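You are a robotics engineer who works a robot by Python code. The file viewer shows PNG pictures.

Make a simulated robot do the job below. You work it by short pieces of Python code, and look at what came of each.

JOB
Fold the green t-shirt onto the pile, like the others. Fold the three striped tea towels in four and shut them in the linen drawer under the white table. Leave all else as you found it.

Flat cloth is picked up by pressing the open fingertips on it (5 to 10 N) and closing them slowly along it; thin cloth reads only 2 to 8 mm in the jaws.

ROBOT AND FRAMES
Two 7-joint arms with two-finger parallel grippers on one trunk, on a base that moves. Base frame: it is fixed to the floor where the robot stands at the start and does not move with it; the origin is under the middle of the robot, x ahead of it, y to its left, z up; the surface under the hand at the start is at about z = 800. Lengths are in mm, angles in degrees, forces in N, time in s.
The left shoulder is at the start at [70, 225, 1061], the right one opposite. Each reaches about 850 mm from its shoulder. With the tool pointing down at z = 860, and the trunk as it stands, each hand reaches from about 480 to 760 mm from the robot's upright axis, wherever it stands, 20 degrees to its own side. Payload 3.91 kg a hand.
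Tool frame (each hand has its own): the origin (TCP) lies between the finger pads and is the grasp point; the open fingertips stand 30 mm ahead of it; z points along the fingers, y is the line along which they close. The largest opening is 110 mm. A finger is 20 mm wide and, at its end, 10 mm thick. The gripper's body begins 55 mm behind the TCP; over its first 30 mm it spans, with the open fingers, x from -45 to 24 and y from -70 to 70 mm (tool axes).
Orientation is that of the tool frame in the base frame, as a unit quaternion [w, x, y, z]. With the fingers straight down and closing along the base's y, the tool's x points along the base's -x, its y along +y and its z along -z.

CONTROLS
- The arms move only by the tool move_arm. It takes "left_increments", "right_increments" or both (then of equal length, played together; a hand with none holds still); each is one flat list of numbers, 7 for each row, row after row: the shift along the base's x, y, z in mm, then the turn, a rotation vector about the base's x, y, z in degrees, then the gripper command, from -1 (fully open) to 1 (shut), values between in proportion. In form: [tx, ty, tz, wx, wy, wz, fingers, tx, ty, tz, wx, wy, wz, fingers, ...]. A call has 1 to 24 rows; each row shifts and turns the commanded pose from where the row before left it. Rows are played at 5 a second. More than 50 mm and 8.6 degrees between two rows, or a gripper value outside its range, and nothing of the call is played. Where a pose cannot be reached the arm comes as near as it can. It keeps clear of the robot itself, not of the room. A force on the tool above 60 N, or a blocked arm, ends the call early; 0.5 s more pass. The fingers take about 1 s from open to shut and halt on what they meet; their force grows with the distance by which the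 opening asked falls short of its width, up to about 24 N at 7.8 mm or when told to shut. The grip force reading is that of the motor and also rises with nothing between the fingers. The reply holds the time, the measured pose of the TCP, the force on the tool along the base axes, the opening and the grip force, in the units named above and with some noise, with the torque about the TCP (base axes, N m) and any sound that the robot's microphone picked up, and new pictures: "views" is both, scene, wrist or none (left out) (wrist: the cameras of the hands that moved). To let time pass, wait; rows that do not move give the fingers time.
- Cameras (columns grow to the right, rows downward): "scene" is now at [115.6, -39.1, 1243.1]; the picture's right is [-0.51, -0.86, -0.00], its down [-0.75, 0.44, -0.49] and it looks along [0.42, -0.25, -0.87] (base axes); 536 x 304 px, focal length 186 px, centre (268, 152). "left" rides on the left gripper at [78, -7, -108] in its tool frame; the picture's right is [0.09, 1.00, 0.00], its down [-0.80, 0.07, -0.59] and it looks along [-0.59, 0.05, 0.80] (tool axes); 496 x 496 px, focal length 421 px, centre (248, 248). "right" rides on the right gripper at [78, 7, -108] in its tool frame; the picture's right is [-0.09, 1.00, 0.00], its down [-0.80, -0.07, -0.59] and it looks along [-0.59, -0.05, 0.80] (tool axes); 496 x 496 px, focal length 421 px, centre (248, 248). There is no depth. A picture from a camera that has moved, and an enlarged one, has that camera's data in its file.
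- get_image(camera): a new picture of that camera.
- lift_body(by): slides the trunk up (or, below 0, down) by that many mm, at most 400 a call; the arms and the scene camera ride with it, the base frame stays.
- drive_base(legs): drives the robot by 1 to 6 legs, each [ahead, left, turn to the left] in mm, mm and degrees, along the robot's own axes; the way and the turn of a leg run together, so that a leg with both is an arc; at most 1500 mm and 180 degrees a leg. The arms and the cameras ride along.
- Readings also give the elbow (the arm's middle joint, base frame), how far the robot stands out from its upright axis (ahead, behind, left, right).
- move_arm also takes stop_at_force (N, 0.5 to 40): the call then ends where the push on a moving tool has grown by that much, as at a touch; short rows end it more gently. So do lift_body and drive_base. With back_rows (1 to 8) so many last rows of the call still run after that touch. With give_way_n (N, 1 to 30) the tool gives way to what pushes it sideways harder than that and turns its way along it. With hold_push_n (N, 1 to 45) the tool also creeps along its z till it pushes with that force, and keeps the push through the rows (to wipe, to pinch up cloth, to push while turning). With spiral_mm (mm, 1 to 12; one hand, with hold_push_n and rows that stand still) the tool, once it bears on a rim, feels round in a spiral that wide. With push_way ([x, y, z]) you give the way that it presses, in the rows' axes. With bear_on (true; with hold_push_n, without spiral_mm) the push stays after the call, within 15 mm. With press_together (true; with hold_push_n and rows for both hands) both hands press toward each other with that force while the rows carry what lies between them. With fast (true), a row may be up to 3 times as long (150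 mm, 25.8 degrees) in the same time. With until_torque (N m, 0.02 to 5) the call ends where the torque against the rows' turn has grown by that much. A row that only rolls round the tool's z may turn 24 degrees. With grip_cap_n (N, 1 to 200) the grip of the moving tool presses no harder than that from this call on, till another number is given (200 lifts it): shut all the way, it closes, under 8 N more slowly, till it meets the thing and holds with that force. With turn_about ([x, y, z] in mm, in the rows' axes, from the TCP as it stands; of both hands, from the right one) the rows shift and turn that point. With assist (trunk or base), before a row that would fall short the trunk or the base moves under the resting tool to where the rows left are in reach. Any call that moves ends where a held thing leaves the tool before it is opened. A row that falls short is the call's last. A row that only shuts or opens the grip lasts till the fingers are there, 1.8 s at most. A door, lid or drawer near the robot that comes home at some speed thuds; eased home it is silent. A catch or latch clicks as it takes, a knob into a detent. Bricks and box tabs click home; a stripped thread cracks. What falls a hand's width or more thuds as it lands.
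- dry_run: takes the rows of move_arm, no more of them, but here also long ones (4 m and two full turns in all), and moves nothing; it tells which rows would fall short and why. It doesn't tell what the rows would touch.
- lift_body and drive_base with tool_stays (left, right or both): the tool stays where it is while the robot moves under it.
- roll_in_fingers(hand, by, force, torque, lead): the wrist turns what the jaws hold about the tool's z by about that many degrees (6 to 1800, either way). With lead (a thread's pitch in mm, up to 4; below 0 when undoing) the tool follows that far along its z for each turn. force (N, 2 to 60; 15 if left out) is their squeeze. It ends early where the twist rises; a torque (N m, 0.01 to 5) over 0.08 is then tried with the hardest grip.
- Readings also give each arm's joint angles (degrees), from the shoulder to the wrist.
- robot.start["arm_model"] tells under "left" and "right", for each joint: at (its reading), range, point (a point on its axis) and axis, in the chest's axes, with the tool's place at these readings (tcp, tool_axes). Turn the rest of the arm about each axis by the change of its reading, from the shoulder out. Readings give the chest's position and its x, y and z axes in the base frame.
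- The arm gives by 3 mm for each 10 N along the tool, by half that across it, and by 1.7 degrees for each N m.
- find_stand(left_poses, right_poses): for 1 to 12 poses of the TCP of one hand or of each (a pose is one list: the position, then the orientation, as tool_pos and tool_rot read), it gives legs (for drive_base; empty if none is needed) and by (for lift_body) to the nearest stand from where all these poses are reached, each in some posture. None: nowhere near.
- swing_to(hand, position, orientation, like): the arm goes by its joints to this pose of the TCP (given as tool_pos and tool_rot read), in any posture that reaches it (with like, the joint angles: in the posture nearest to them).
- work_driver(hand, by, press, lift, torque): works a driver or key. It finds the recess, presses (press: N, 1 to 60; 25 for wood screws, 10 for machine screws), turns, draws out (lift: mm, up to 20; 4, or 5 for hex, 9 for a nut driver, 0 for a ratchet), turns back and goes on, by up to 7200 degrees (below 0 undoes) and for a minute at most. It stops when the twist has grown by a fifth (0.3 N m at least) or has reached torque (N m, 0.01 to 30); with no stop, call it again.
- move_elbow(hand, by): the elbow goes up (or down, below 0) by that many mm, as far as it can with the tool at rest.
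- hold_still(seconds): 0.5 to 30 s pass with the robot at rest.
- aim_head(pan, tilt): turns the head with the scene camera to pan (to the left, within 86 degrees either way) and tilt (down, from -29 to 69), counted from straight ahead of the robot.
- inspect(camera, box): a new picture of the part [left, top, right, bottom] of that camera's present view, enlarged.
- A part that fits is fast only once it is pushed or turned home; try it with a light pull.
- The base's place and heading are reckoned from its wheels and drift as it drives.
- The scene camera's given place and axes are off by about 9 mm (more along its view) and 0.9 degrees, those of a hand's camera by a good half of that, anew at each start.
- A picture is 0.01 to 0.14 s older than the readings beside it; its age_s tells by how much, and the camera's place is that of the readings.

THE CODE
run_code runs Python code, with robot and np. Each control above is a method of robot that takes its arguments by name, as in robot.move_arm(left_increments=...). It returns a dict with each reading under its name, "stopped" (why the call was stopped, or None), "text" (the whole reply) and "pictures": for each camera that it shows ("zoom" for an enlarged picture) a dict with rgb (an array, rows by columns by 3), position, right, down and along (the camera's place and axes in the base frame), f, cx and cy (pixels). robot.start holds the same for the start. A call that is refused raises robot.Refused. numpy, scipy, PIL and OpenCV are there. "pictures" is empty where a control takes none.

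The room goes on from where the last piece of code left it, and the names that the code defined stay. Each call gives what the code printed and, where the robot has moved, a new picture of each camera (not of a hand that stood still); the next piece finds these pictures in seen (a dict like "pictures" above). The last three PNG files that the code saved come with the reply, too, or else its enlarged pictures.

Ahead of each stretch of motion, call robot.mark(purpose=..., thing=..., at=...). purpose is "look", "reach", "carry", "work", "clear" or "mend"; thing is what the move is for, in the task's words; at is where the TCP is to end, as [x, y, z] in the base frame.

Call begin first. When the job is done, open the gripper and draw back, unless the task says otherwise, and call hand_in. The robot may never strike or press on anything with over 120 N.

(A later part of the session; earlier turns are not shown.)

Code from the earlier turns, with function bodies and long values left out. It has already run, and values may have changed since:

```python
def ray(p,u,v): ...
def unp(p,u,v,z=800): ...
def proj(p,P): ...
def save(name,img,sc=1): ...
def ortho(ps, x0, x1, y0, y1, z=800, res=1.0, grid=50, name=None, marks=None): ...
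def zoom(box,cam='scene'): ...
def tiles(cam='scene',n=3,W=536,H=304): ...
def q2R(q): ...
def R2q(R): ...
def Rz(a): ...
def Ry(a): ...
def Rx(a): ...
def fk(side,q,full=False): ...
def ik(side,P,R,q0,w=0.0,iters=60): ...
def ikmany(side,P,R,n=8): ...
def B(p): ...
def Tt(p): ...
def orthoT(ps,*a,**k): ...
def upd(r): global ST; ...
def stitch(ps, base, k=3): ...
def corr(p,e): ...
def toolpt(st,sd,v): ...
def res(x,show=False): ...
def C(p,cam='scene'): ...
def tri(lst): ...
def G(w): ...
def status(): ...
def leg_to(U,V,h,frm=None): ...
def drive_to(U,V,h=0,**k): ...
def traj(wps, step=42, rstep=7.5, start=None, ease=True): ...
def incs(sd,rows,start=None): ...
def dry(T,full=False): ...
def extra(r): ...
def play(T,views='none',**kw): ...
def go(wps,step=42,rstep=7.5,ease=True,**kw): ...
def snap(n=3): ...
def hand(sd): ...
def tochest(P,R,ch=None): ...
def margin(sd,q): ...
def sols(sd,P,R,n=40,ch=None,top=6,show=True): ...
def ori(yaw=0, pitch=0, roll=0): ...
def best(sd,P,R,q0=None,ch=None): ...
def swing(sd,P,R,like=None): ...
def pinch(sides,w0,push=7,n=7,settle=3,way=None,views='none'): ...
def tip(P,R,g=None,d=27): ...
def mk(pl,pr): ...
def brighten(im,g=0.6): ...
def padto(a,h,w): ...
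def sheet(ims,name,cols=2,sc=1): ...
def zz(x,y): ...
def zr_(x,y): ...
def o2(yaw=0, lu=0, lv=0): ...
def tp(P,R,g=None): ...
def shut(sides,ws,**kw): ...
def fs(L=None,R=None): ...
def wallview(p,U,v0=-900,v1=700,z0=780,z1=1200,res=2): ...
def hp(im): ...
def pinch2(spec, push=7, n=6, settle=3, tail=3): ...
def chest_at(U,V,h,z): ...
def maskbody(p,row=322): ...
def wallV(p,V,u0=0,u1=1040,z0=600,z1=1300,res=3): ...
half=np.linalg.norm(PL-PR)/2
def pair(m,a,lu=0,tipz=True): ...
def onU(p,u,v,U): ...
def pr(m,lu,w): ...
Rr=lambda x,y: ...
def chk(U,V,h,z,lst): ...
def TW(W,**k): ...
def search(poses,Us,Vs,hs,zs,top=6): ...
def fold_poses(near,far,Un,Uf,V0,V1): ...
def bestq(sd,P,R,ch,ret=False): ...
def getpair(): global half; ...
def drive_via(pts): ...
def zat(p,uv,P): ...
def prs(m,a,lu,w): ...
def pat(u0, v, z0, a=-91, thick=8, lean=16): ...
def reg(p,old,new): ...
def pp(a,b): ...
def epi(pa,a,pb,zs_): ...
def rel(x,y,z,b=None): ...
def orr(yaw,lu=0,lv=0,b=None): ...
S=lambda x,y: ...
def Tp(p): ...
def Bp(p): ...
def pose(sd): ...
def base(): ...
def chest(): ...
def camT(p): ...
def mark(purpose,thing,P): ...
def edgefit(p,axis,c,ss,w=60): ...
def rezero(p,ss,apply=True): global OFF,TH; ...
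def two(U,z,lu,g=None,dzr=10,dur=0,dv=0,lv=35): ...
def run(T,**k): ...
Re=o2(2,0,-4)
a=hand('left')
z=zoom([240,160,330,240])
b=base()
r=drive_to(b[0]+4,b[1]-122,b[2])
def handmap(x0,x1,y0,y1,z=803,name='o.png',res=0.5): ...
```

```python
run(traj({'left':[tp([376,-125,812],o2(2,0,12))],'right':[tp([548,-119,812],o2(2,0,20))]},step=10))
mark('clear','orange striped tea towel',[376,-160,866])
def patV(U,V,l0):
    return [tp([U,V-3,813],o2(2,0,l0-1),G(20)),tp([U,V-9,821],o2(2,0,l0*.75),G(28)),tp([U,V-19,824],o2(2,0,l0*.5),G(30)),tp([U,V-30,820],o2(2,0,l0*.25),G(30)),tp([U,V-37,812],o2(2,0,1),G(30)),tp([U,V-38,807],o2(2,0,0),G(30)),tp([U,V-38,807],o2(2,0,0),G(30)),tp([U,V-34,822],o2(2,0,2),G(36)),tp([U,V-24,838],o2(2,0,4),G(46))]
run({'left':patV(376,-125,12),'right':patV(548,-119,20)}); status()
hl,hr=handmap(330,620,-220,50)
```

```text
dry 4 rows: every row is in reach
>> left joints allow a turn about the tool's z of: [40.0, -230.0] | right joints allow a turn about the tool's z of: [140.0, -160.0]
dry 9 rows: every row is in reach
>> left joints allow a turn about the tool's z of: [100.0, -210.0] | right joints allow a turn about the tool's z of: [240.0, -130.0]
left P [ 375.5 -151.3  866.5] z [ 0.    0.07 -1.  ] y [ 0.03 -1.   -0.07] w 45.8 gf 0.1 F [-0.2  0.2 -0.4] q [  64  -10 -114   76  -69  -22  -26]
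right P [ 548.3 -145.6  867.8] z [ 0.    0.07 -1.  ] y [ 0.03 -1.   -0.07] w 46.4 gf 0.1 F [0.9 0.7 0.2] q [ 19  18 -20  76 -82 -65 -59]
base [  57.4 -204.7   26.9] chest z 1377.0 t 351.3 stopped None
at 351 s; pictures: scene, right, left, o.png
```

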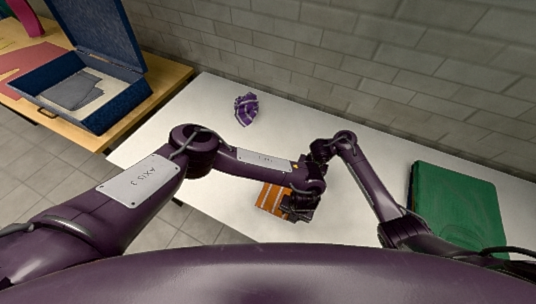

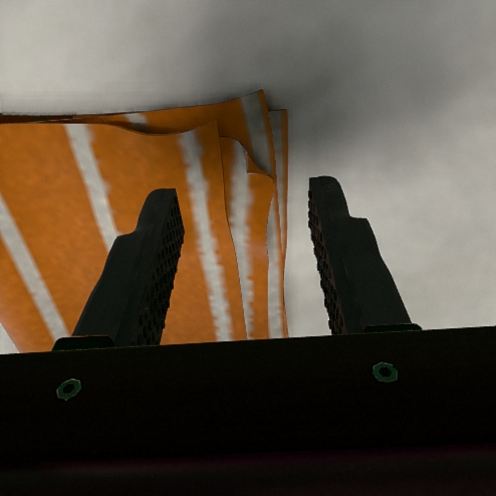

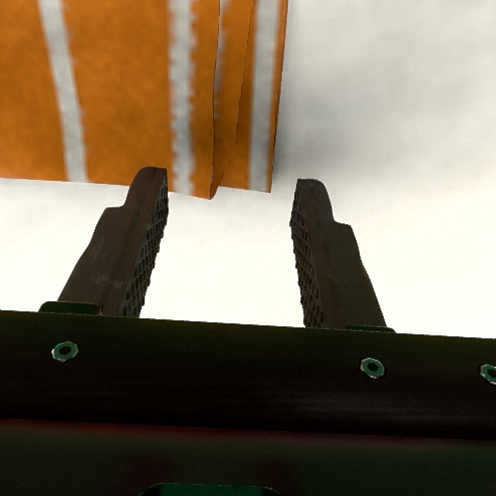

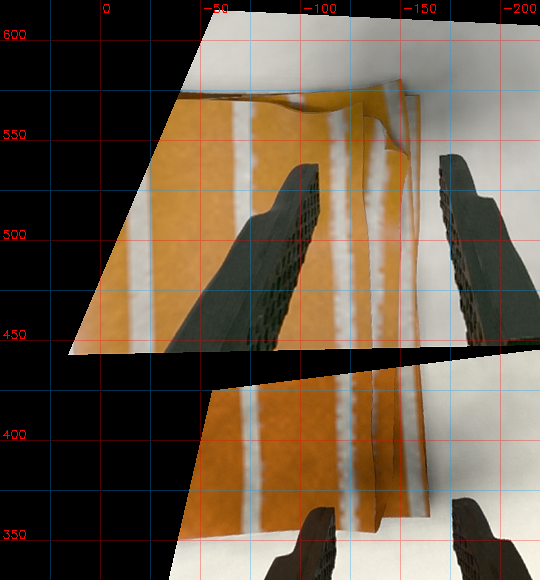

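```python
mark('mend','orange striped tea towel',[376,-135,835])
Re=o2(2,0,2)
run(traj({'left':[tp([376,-134,822],Re,G(36)),tp([376,-133,805.3],Re)],'right':[tp([545,-137,822],Re,G(44)),tp([545,-136,805.3],Re)]},step=12))
status(); a=hand('left'); b=hand('right')
sheet([brighten(a['rgb'][60:330,100:400],0.8),brighten(b['rgb'][60:330,100:400],0.6)],'s.png',sc=1.6)
```

```text
dry 5 rows: every row is in reach
>> left joints allow a turn about the tool's z of: [100.0, -360.0] | right joints allow a turn about the tool's z of: [220.0, -170.0]
left P [ 376.7 -133.2  835.9] z [ 0.    0.03 -1.  ] y [ 0.04 -1.   -0.03] w 35.8 gf 0.1 F [-1.7  0.7  0.5] q [  62   -7 -116   74  -63  -22  -32]
right P [ 545.5 -136.3  835.4] z [ 0.    0.04 -1.  ] y [ 0.03 -1.   -0.04] w 43.5 gf 0.1 F [-0.1  0.2  0.9] q [ 20  18 -26  71 -70 -63 -66]
base [  57.4 -204.8   26.9] chest z 1377.0 t 353.4 stopped None
tile 300 270
at 353 s; pictures: scene, right, left, s.png
```

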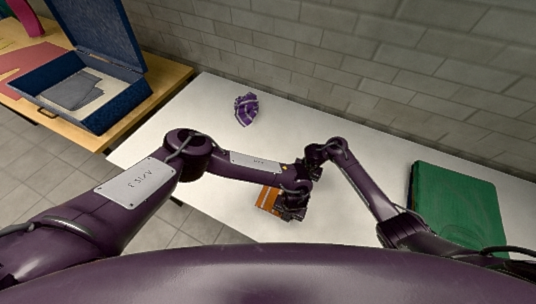

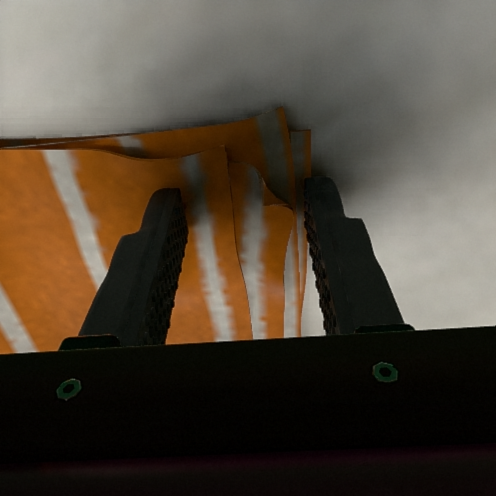

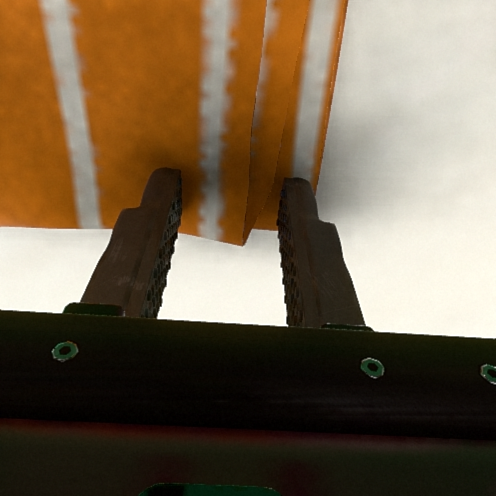

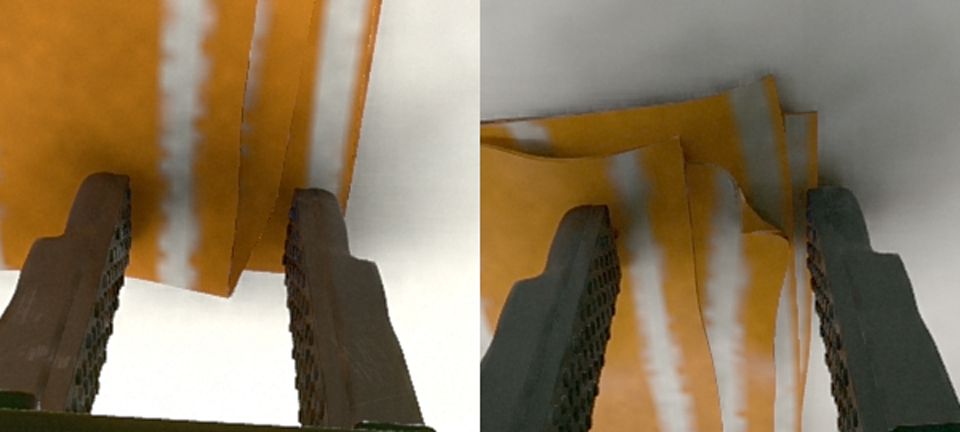

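```python
PL,RL=pose('left'); PR,RR=pose('right')
T={'left':[(PL+[0,14*s,0],RL,G(36*(1-s))) for s in [.2,.4,.6,.8,1,1,1,1]]+[(PL+[0,13,9],RL,1)],
   'right':[(PR+[0,18*s,0],RR,G(44*(1-s))) for s in [.2,.4,.6,.8,1,1,1,1]]+[(PR+[0,17,9],RR,1)]}
run(T); status()
```

```text
dry 9 rows: every row is in reach
>> left joints allow a turn about the tool's z of: [120.0, -360.0] | right joints allow a turn about the tool's z of: [220.0, -170.0]
left P [ 376.8 -120.1  845.5] z [-0.01  0.04 -1.  ] y [ 0.04 -1.   -0.04] w 2.2 gf 23.5 F [-1.3  0.7  0.7] q [  64   -5 -115   77  -64  -21  -31]
right P [ 545.7 -119.   844.2] z [-0.    0.04 -1.  ] y [ 0.03 -1.   -0.04] w 3.5 gf 23.8 F [ 0.   1.3 -0.1] q [ 22  15 -26  69 -72 -65 -64]
base [  57.4 -204.7   26.9] chest z 1377.1 t 355.9 stopped None
at 356 s; pictures: scene, right, left
```

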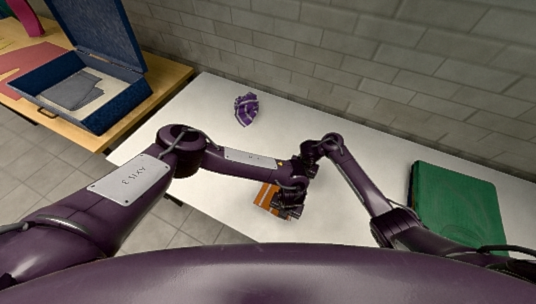

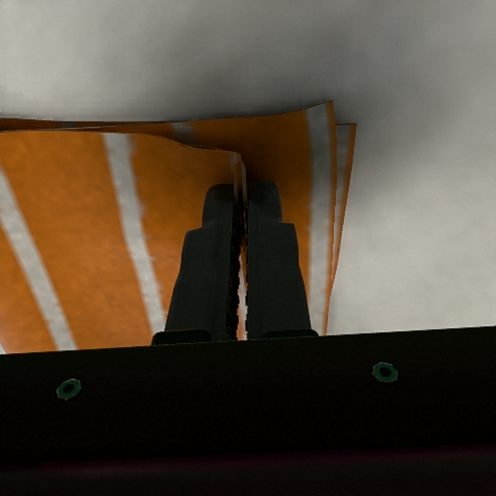

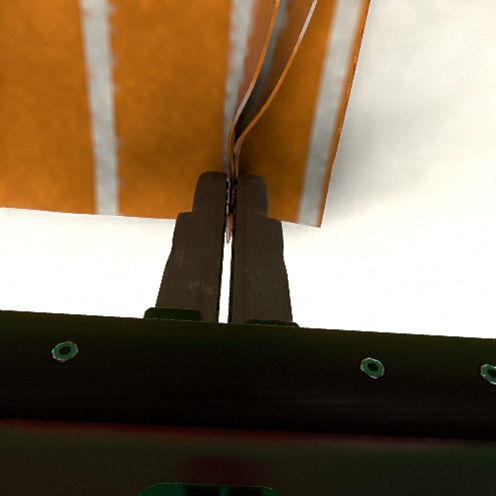

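```python
mark('mend','orange striped tea towel',[377,-147,845])
run(traj({'left':[tp([377,-135,820],o2(2,0,8)),tp([378,-147,812],o2(2,0,10))],'right':[tp([546,-132,820],o2(2,0,10)),tp([547,-143,812],o2(2,0,16))]},step=8)); status()
hl,hr=handmap(330,620,-220,50,z=801)
```

```text
dry 6 rows: every row is in reach
>> left joints allow a turn about the tool's z of: [10.0, -220.0] | right joints allow a turn about the tool's z of: [160.0, -160.0]
left P [ 377.6 -153.   842.7] z [ 0.    0.18 -0.98] y [ 0.03 -0.98 -0.18] w 1.9 gf 22.8 F [-0.1  1.9  4.1] q [  61  -17 -117   65  -72  -23  -26]
right P [ 547.3 -151.3  841.8] z [ 0.    0.27 -0.96] y [ 0.03 -0.96 -0.27] w 3.5 gf 24.1 F [-1.2  0.4 -0.5] q [ 11  24 -20  80 -64 -48 -74]
base [  57.4 -204.7   26.9] chest z 1377.2 t 357.6 stopped None
at 358 s; pictures: scene, right, left, o.png
```

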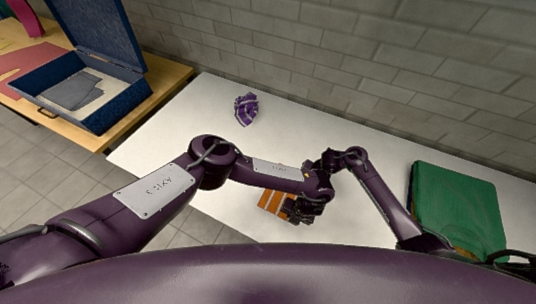

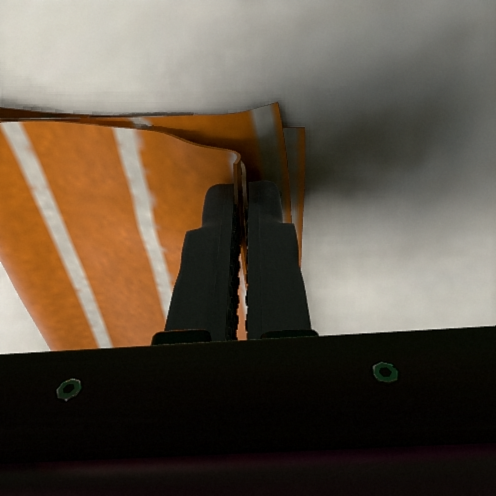

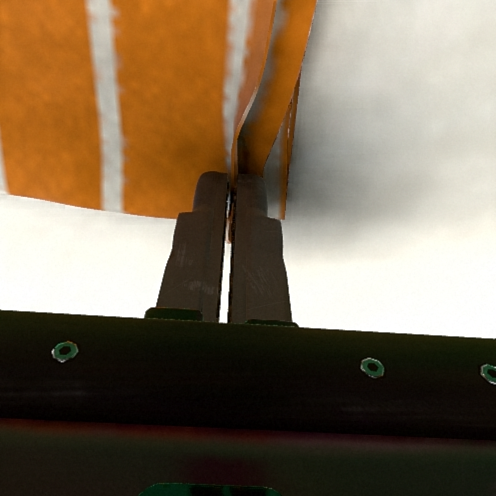

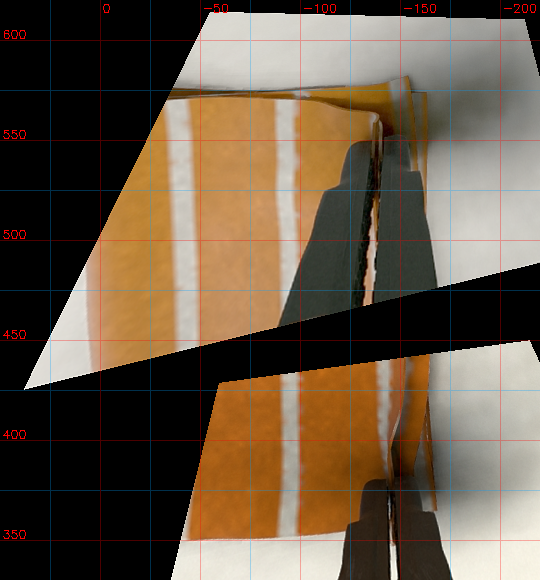

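```python
def rg(U,V,l0,Ve):
    return [tp([U,V-3,812],o2(2,0,l0-2),G(18)),tp([U,V-9,815],o2(2,0,l0*.55),G(24)),tp([U,V-19,814],o2(2,0,l0*.3),G(26)),tp([U,V-27,809],o2(2,0,1),G(26)),tp([U,V-27,809],o2(2,0,1),G(26)),tp([U,V-22,824],o2(2,0,3),G(36)),tp([U,Ve+19,828],o2(2,0,5),G(48))]
mark('reach','orange striped tea towel',[378,-150,835])
run({'left':rg(378,-147,9,-168),'right':rg(547,-143,15,-164)}); status()
hl,hr=handmap(330,620,-220,50,z=803)
```

```text
dry 7 rows: every row is in reach
>> left joints allow a turn about the tool's z of: [80.0, -360.0] | right joints allow a turn about the tool's z of: [220.0, -130.0]
left P [ 378.2 -151.1  856.2] z [ 0.01  0.08 -1.  ] y [ 0.03 -1.   -0.08] w 48.0 gf 0.1 F [-0.7  0.6 -1.3] q [  63  -11 -114   73  -69  -23  -27]
right P [ 545.8 -147.7  857.1] z [ 0.    0.09 -1.  ] y [ 0.04 -1.   -0.09] w 48.3 gf 0.1 F [ 1.1  1.2 -0.4] q [ 18  20 -22  77 -76 -61 -62]
base [  57.4 -204.8   26.9] chest z 1377.1 t 359.9 stopped None
at 360 s; pictures: scene, right, left, o.png
```

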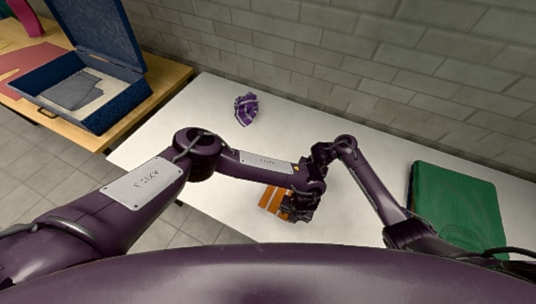

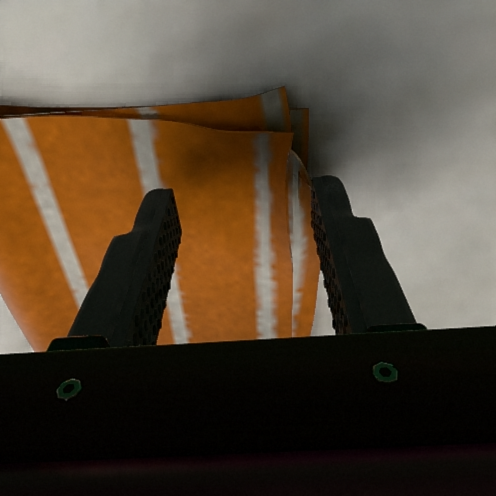

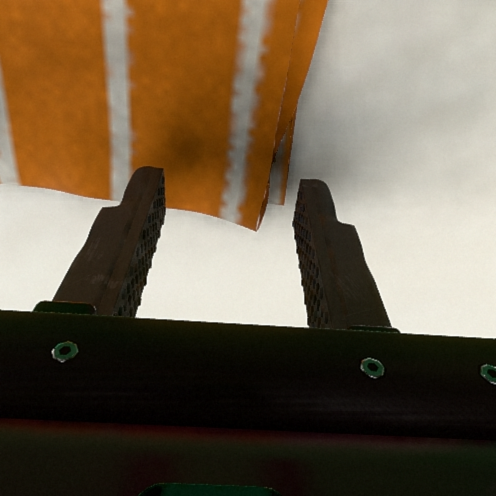

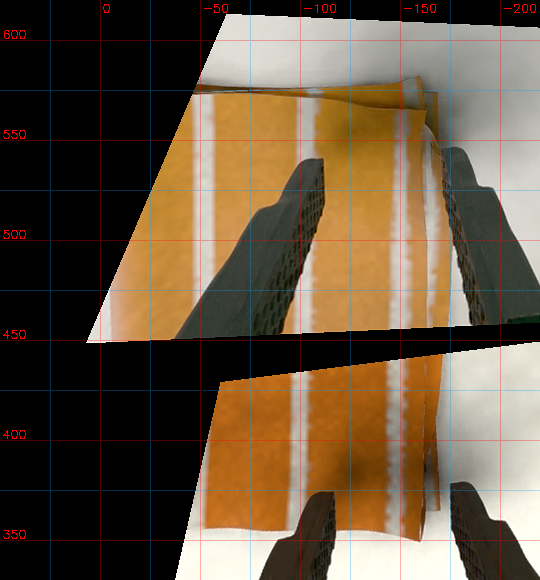

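```python
status()
```

```text
left P [ 378.2 -151.1  856.2] z [ 0.01  0.08 -1.  ] y [ 0.03 -1.   -0.08] w 48.0 gf 0.1 F [-0.7  0.6 -1.3] q [  63  -11 -114   73  -69  -23  -27]
right P [ 545.8 -147.7  857.1] z [ 0.    0.09 -1.  ] y [ 0.04 -1.   -0.09] w 48.3 gf 0.1 F [ 1.1  1.2 -0.4] q [ 18  20 -22  77 -76 -61 -62]
base [  57.4 -204.8   26.9] chest z 1377.1 t 359.9 stopped None
at 360 s; pictures: none, as the robot has not moved
```

```python
hl,hr=handmap(300,640,-260,60,z=804,name='o.png')
save('h.png',np.hstack([hl['rgb'],hr['rgb']]))
```

```text
at 360 s; pictures: o.png, h.png
```

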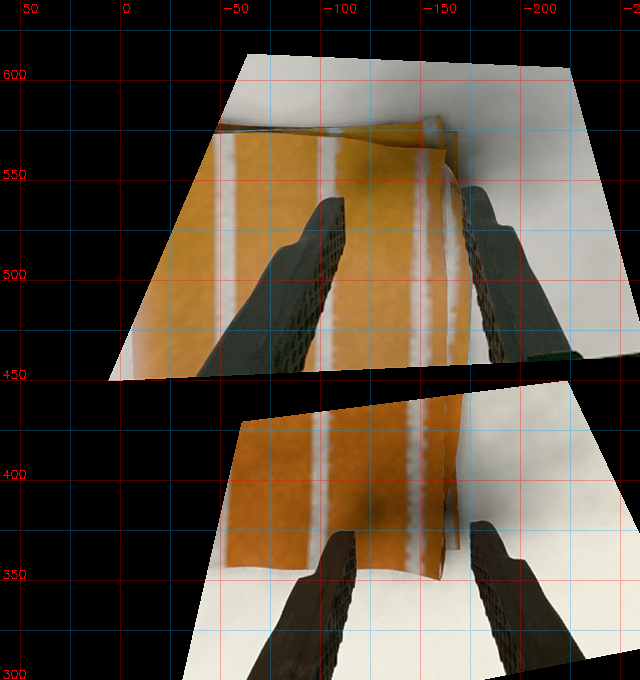

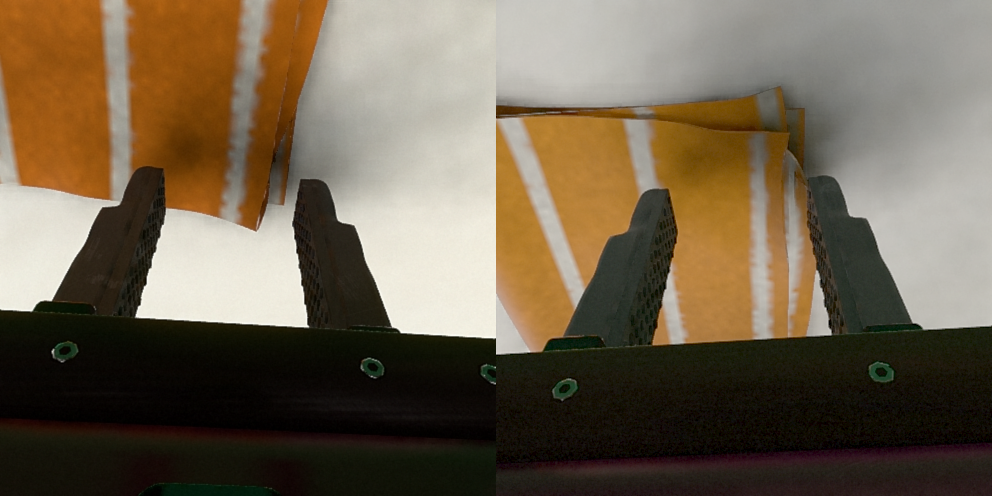

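```python
Re=o2(2,0,5)
wl=tp([381,-152,805],Re,G(48)); wr=tp([546,-155,805],Re,G(48))
mark('reach','orange striped tea towel',wl[0])
run(traj({'left':[wl],'right':[wr]},step=14))
r=pinch2({'left':(48,[0,18,0]),'right':(48,[0,18,0])},push=7,n=6)
status()
```

```text
dry 3 rows: every row is in reach
>> left joints allow a turn about the tool's z of: [50.0, -350.0] | right joints allow a turn about the tool's z of: [200.0, -170.0]
>> left joints allow a turn about the tool's z of: [80.0, -350.0] | right joints allow a turn about the tool's z of: [200.0, -170.0]
left P [ 381.5 -136.3  832.2] z [-0.    0.09 -1.  ] y [ 0.03 -1.   -0.09] w 10.9 gf 24.3 F [0.6 0.2 7.1] q [  62  -11 -117   69  -66  -22  -31]
right P [ 546.9 -139.1  833.8] z [ 0.    0.09 -1.  ] y [ 0.04 -1.   -0.09] w 7.0 gf 5.7 F [-1.8 -0.7  6.8] q [ 18  19 -25  72 -68 -60 -69]
base [  57.4 -204.7   26.9] chest z 1377.3 t 364.0 stopped None
at 364 s; pictures: scene, right, left
```

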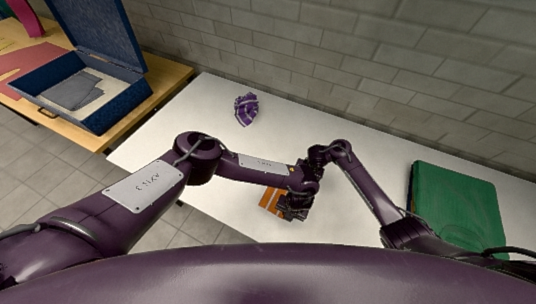

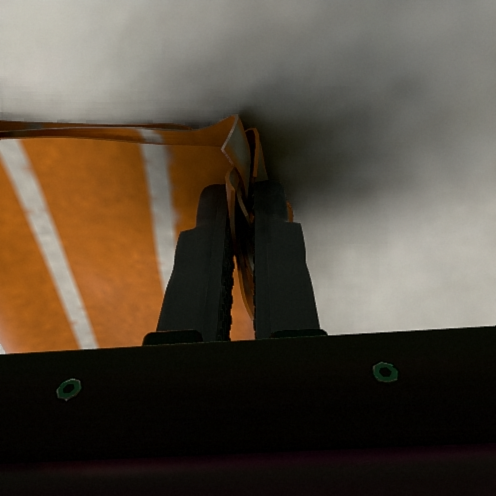

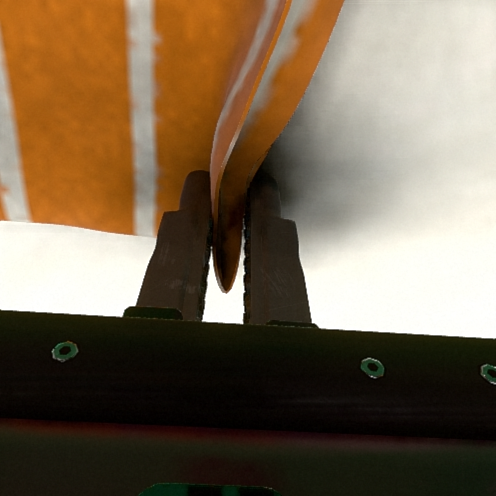

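```python
a=zoom([170,90,330,250],'right'); b=zoom([160,140,320,300],'left')
sheet([brighten(a['rgb'],0.6),brighten(b['rgb'],0.6)],'z.png',2,1)
```

```text
tile 496 496
at 364 s; pictures: z.png
```

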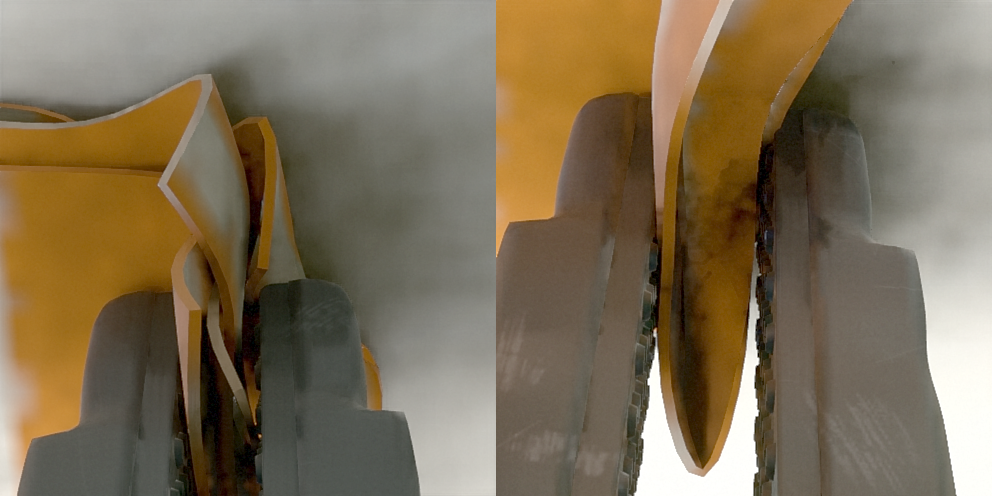

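```python
m0,a0=getpair(); b=base(); hd=np.radians(b[2])
m1=np.array([b[0]+440*np.cos(hd),b[1]+440*np.sin(hd),985]); a1=b[2]-90
W=[pair(m0+[0,8,35],a0),pair(m0+[0,50,110],a0-8),pair((m0+m1)/2*[1,1,0]+[0,30,965],(a0+a1)/2),pair(m1,a1)]
print(m0,a0,m1,a1,half)
mark('carry','orange striped tea towel',W[-1][0][0])
T=TW(W,step=32)
run(T); status()
```

```text
[ 464.2 -135.   803.1] -1.0403069889165235 [450.   -5.9 985. ] -63.14470109493357 82.77073816756214
dry 13 rows: every row is in reach
>> left joints allow a turn about the tool's z of: [80.0, -280.0] | right joints allow a turn about the tool's z of: [100.0, -260.0]
left P [ 411.6   69.2 1011.8] z [-0. -0. -1.] y [-0.89 -0.46  0.  ] w 5.8 gf 17.3 F [-0.7  0.1 -0.4] q [  94   26 -113  102  -68   -1 -104]
right P [ 486.3  -80.  1013. ] z [-0.01  0.01 -1.  ] y [-0.89 -0.45  0.  ] w 4.2 gf 24.4 F [0.4 1.8 0.1] q [  90   26 -108  101  -72   -4   74]
base [  57.4 -204.8   26.9] chest z 1376.4 t 369.7 stopped None
at 370 s; pictures: scene, right, left
```

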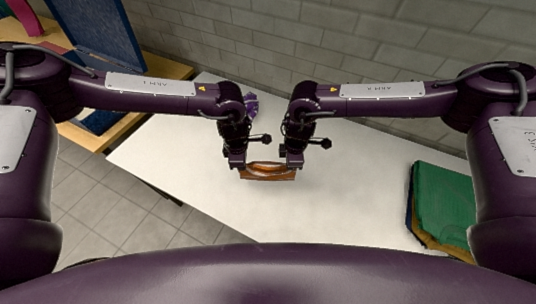

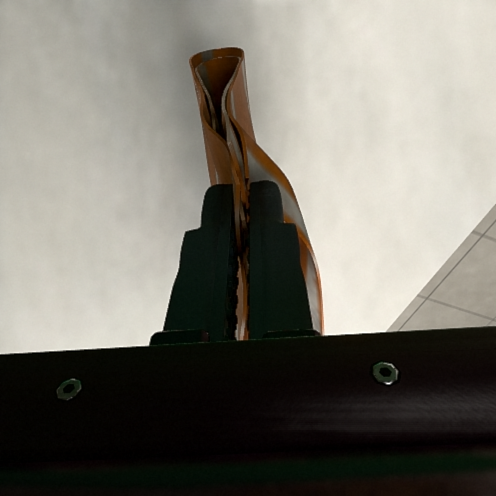

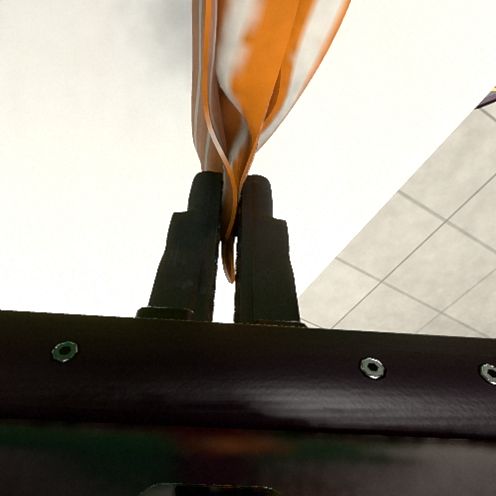

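```python
a=zoom([150,30,340,220],'right'); b=zoom([150,60,350,260],'left'); c=zoom([220,120,320,210],'scene')
sheet([brighten(a['rgb'],0.6),brighten(b['rgb'],0.8),c['rgb']],'z.png',3,1)
```

```text
tile 536 496
at 370 s; pictures: z.png
```

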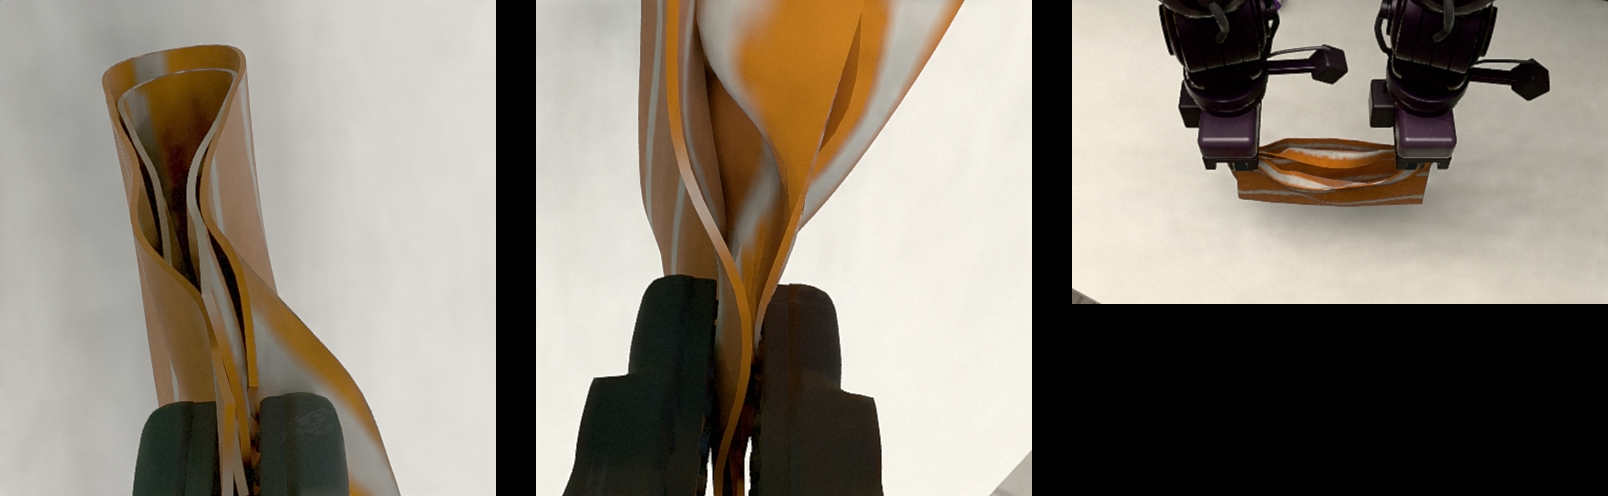

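```python
mark('carry','orange striped tea towel',[150,-640,1015])
r=drive_via([(-150,-290,8),(-290,-720,0)]); status()
Hs=snap()
ortho(Hs,-200,320,-1060,-400,z=737,res=0.8,grid=50,name='o.png')
save('s.png',Hs['rgb'])
```

```text
left P [ 144.3 -640.  1011.4] z [-0.01 -0.   -1.  ] y [-1.    0.01  0.01] w 5.4 gf 17.3 F [ 0.  -0.2 -0.8] q [  94   26 -114  102  -68   -1 -104]
right P [ 141.5 -806.9 1012.2] z [-0.01  0.01 -1.  ] y [-1.    0.01  0.01] w 4.2 gf 23.4 F [0.7 1.8 1. ] q [  90   26 -108  101  -72   -4   74]
base [-295.7 -721.1   -0.8] chest z 1376.4 t 374.1 stopped None
at 375 s; pictures: scene, right, left, o.png, s.png
```

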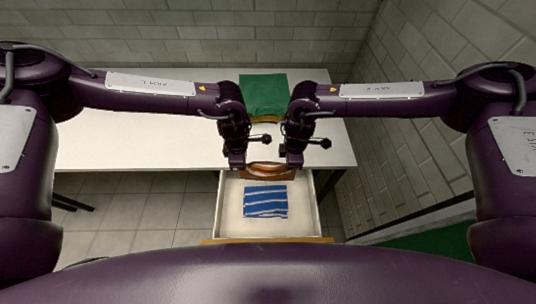

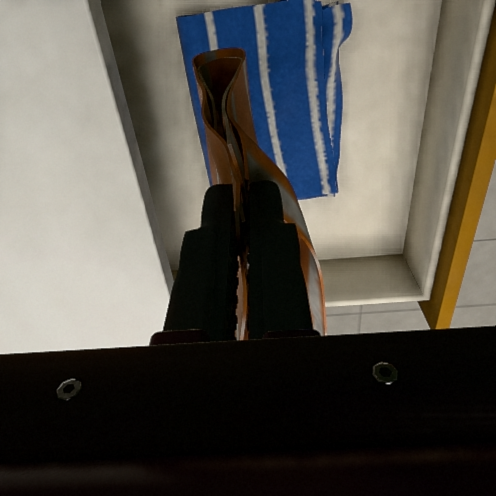

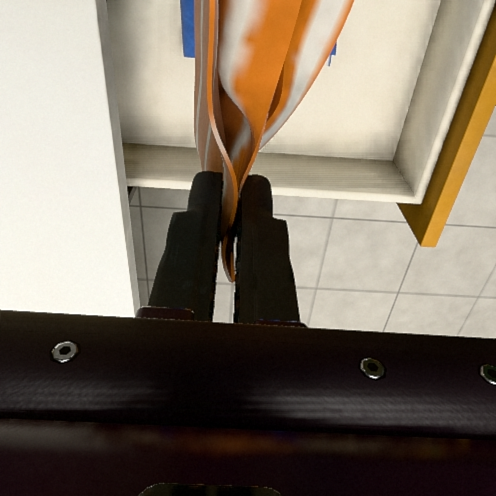

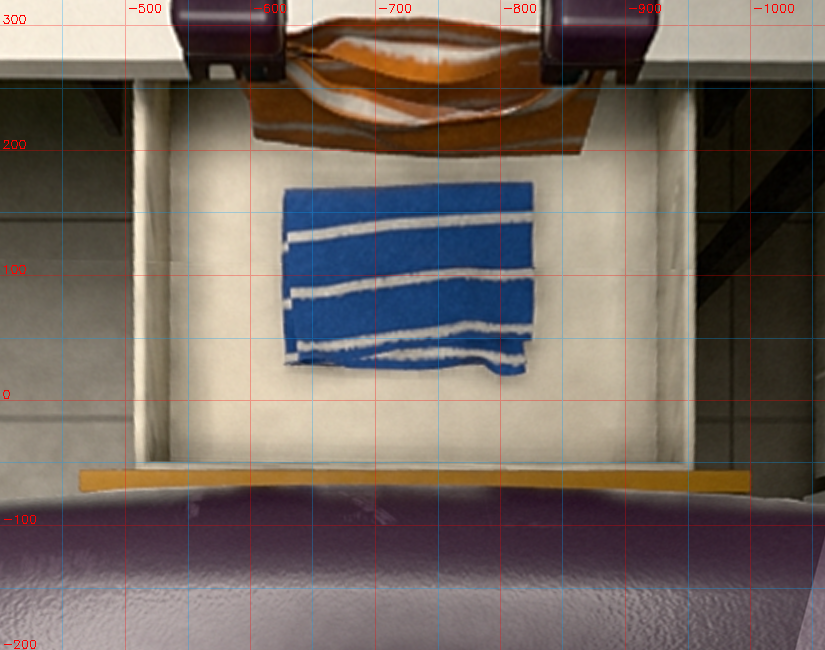

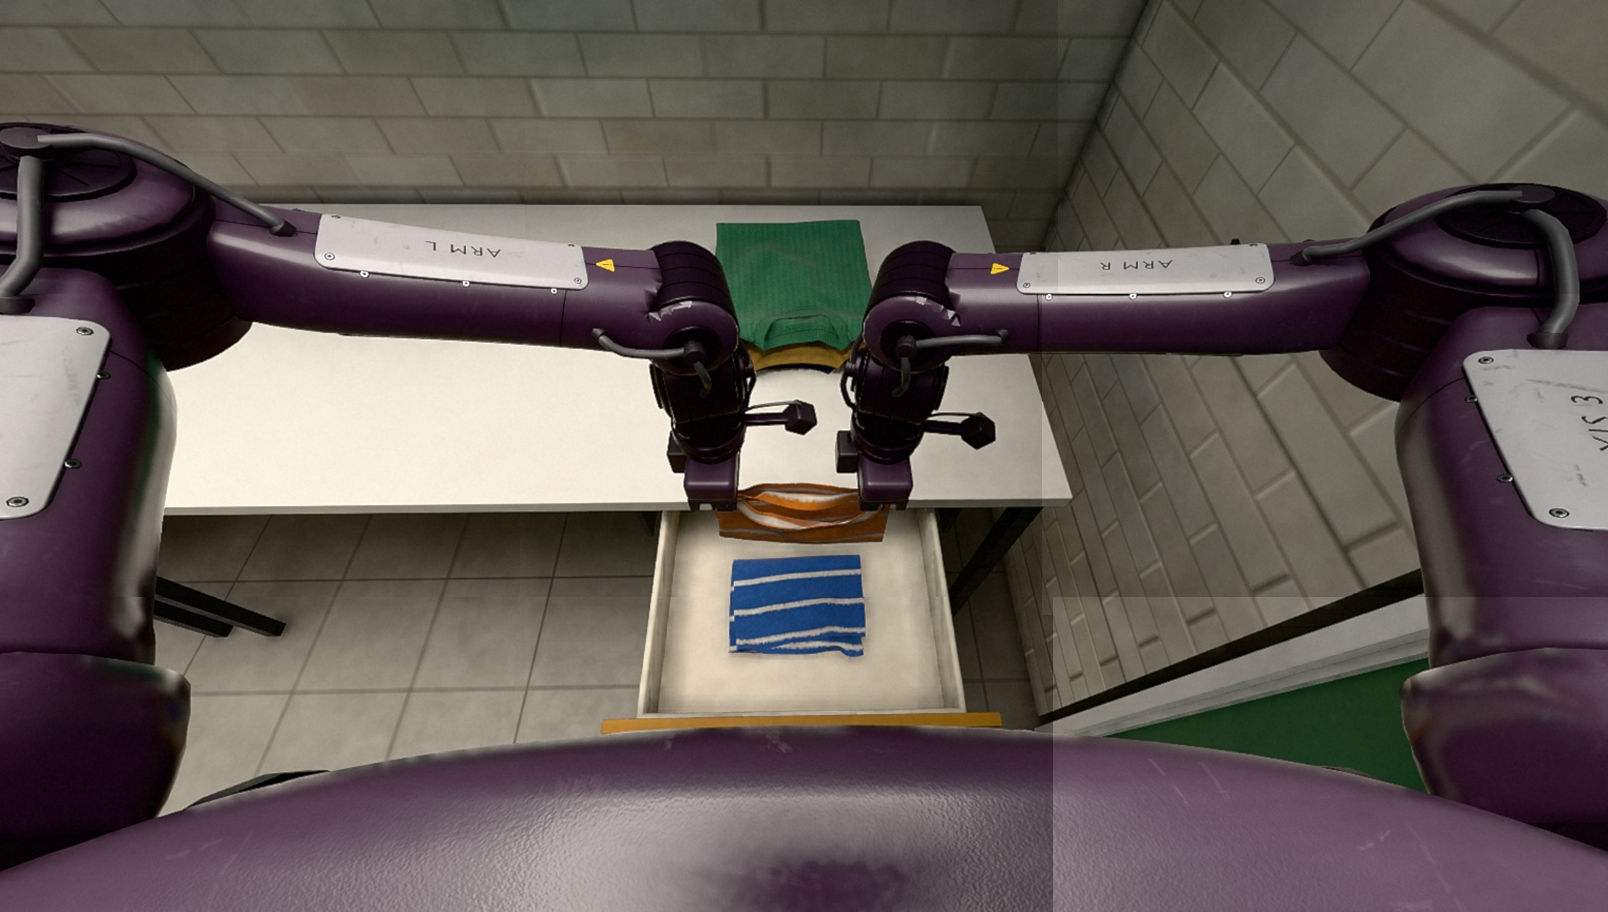

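```python
ortho(Hs,-100,320,-1000,-460,z=664,res=0.7,grid=50,name='o.png')
print('table edge',[unp(Hs,np.array(u),798.5) if False else None for u in []])
import inspect as _i
(k,c0),n,N=edgefit(Hs,0,243,np.r_[np.arange(-1120,-950,20.),np.arange(-500,0,25.)]); print(np.degrees(np.arctan(k)),c0+k*-730,n,N)
print(getpair(),half)
```

```text
table edge []
0.08181806442334329 240.29766720617968 29 29
(array([ 142.7, -723.4,  981.8]), np.float64(-90.97803180785789)) 83.33415674326207
at 375 s; pictures: o.png
```

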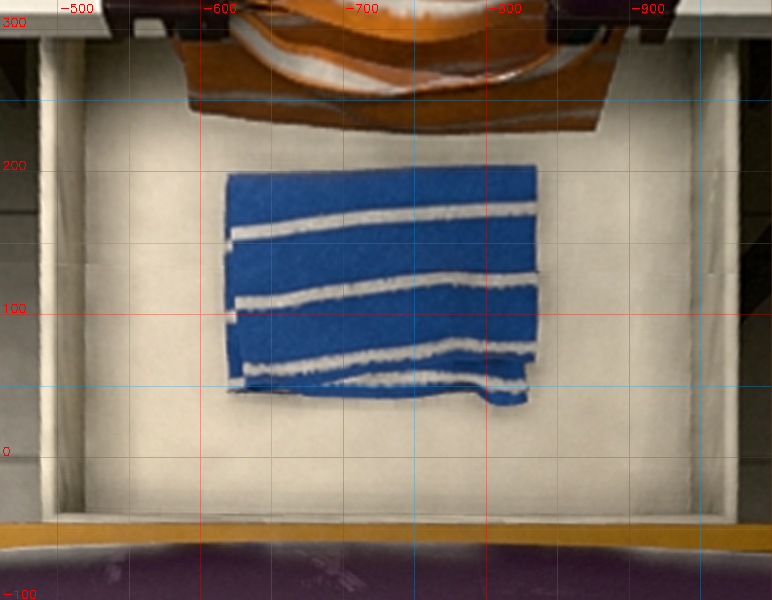

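```python
Z=666; Vc=-722
W=[pair([u,Vc,Z+h],-90,lu) for u,h,lu in [(181,150,0),(182,121,0),(158,96,3),(116,56,8),(84,26,13),(72,12,16)]]
mark('carry','orange striped tea towel',W[-1][0][0])
r=upd(robot.lift_body(by=-152)); status()
run(TW(W,step=24)); status()
```

```text
left P [ 142.8 -642.6  860.6] z [-0. -0. -1.] y [-1.    0.01  0.  ] w 5.4 gf 17.6 F [ 0.2 -0.3 -0.4] q [  94   26 -113  102  -68   -1 -104]
right P [ 140.1 -808.9  861.1] z [-0.    0.01 -1.  ] y [-1.    0.01  0.  ] w 4.2 gf 24.2 F [-0.6  1.2  0.5] q [  90   26 -108  101  -72   -4   74]
base [-295.8 -721.4   -0.9] chest z 1223.5 t 377.6 stopped None
dry 11 rows: every row is in reach
>> left joints allow a turn about the tool's z of: [80.0, -360.0] | right joints allow a turn about the tool's z of: [290.0, -260.0]
left P [  64.6 -638.5  706. ] z [ 0.28 -0.   -0.96] y [-0.96 -0.   -0.28] w 5.4 gf 17.5 F [ 0.3  0.6 -0.3] q [  74   22 -128  104  -45  -40 -104]
right P [  64.  -805.7  705.7] z [ 0.27 -0.   -0.96] y [-0.96 -0.   -0.27] w 4.2 gf 24.0 F [ 0.6  2.5 -1.2] q [  71   23 -123  102  -48  -41   72]
base [-295.8 -721.4   -0.9] chest z 1224.1 t 380.5 stopped None
at 381 s; pictures: scene, right, left
```

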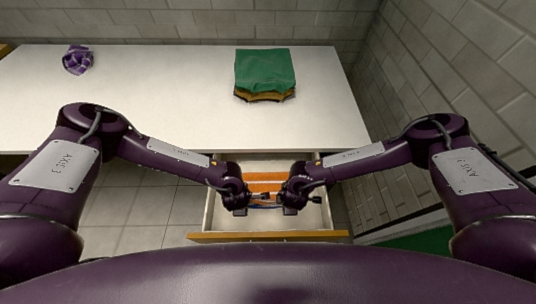

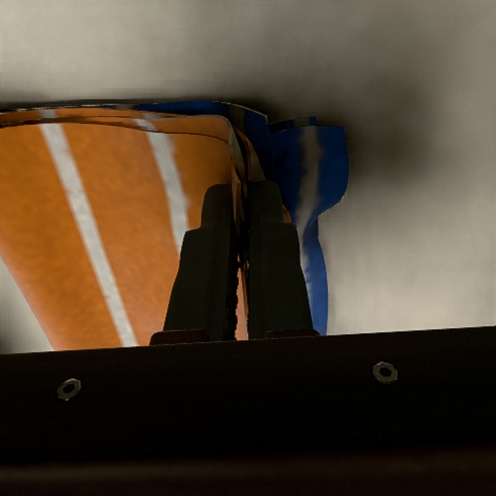

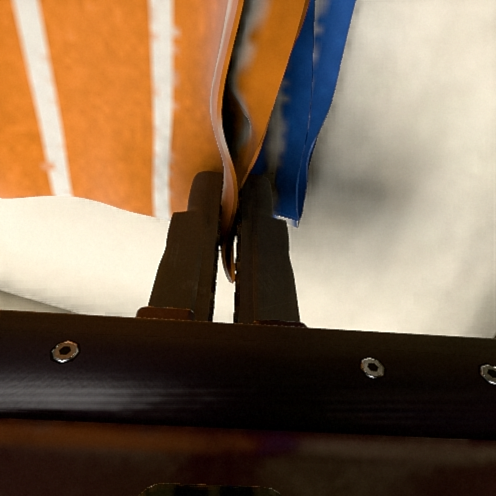

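```python
W=pat(73,Vc,Z,a=-90,thick=7)
mark('clear','orange striped tea towel',W['left'][-1][0])
run(traj(W,step=22)); status()
hl=hand('left'); hr=hand('right')
Hs=snap(); ortho(Hs,-100,320,-1000,-460,z=672,res=0.7,grid=50,name='o.png')
```

```text
dry 9 rows: every row is in reach
>> left joints allow a turn about the tool's z of: [90.0, -270.0] | right joints allow a turn about the tool's z of: [100.0, -270.0]
left P [  60.5 -638.1  801.2] z [ 0.  0. -1.] y [-1.  0.  0.] w 30.4 gf 0.1 F [ 0.1  0.7 -0.1] q [  86   27 -118  112  -63  -14  -97]
right P [  60.9 -804.1  800.8] z [ 0.  0. -1.] y [-1.  0. -0.] w 30.1 gf 0.0 F [ 1.2  0.9 -1.1] q [  81   27 -112  109  -68  -16   80]
base [-295.8 -721.4   -0.9] chest z 1223.9 t 383.3 stopped None
at 383 s; pictures: scene, right, left, o.png
```

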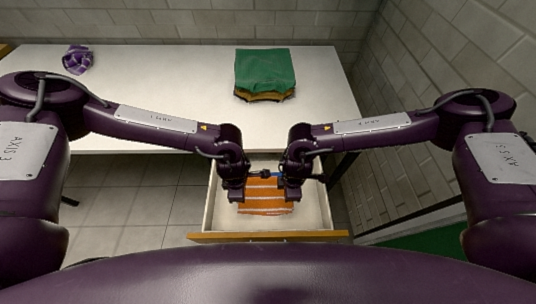

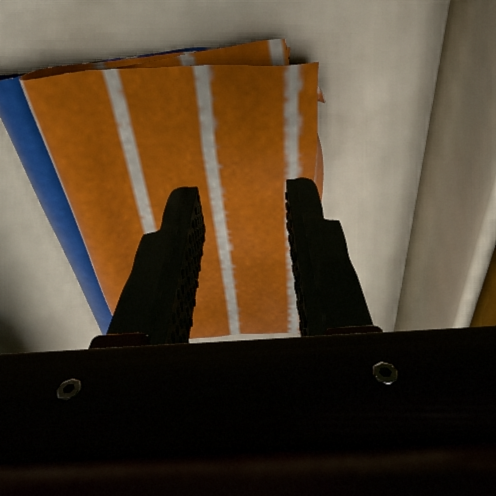

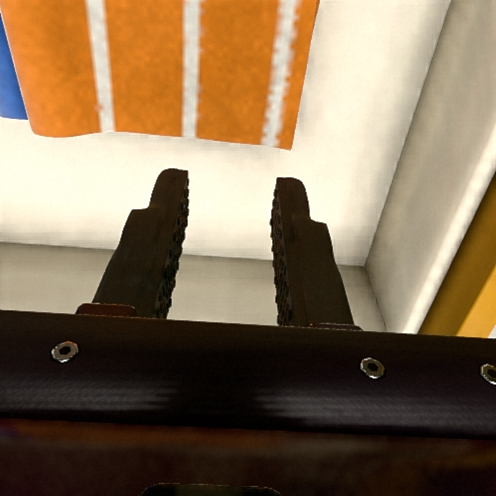

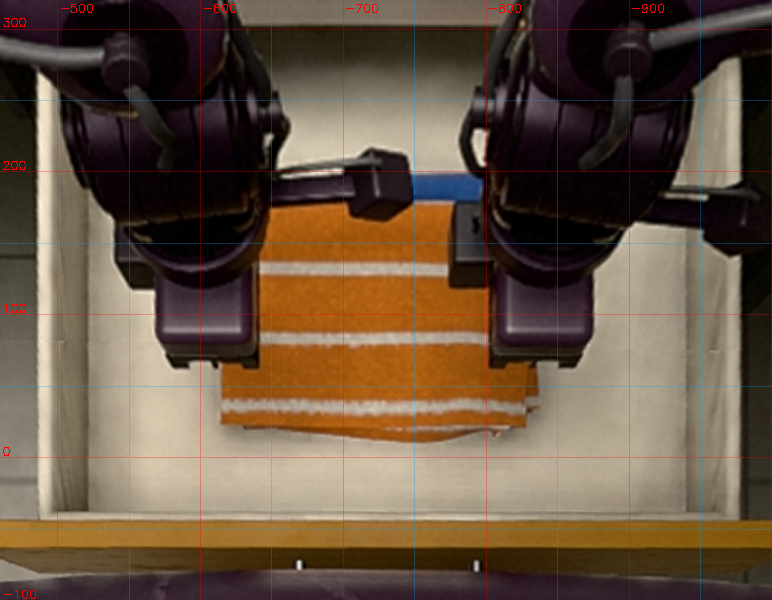

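```python
z=zoom([52,35,105,85],'scene'); save('z.png',brighten(z['rgb'],0.8))
b=base()
for zz in (1000,970):
    wl=tp([b[0]+420,b[1]+230,zz],o2(-30,10),G(40)); wr=tp([b[0]+420,b[1]-230,zz],o2(0,10),G(40))
    ml=tp([70,-620,900],o2(-80,2),G(32)); mr=tp([70,-830,900],o2(-80,2),G(32))
    T=traj({'left':[ml,wl],'right':[mr,wr]}); d=dry(T)
print(r.keys()); print(r['text'])
```

```text
dry 15 rows: every row is in reach
dry 15 rows: every row is in reach
dict_keys(['stopped', 'text', 't', 'left_tool_pos', 'left_tool_rot', 'left_wrist_force', 'left_moment', 'left_grip_width', 'left_gripper_force', 'left_joint angles', 'left_elbow', 'right_tool_pos', 'right_tool_rot', 'right_wrist_force', 'right_moment', 'right_grip_width', 'right_gripper_force', 'right_joint angles', 'right_elbow', 'trunk travel left (down, up)', 'robot x, y, heading', 'stands out', 'chest position', 'chest axes', 'head pan, tilt', 'pictures'])
t: 377.6
left_tool_pos: [54.2, -661.5, 860.6]
left_tool_rot: [-0.001, -0.651, 0.759, 0.001]
left_wrist_force: [0.2, -0.3, -0.4]
left_moment: [0.04, -0.16, 0.02]
left_grip_width: 5.4
left_gripper_force: 17.6
left_joint angles: [93.8, 25.6, -113.3, 101.9, -68.1, -1.1, -104.5]
left_elbow: [7.0, -399.0, 1234.0]
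right_tool_pos: [28.5, -825.8, 861.1]
right_tool_rot: [0.001, -0.653, 0.758, 0.004]
right_wrist_force: [-0.4, 1.3, 0.5]
right_moment: [0.0, 0.02, 0.06]
right_grip_width: 4.2
right_gripper_force: 24.2
right_joint angles: [89.8, 26.1, -108.1, 100.9, -71.8, -3.5, 73.8]
right_elbow: [-98.0, -1069.0, 1217.0]
trunk travel left (down, up): [-720.0, 220.0]
robot x, y, heading: [-391.1, -678.8, -8.9]
stands out: [490.0, 260.0, 410.0, 410.0]
chest position: [-383.9, -680.5, 1223.5]
chest axes: [[0.9881, -0.154, -0.0044], [0.154, 0.9881, 0.0], [0.0043, -0.0007, 1.0]]
head pan, tilt: [0.1, 56.1]
at 383 s; pictures: scene, z.png
```

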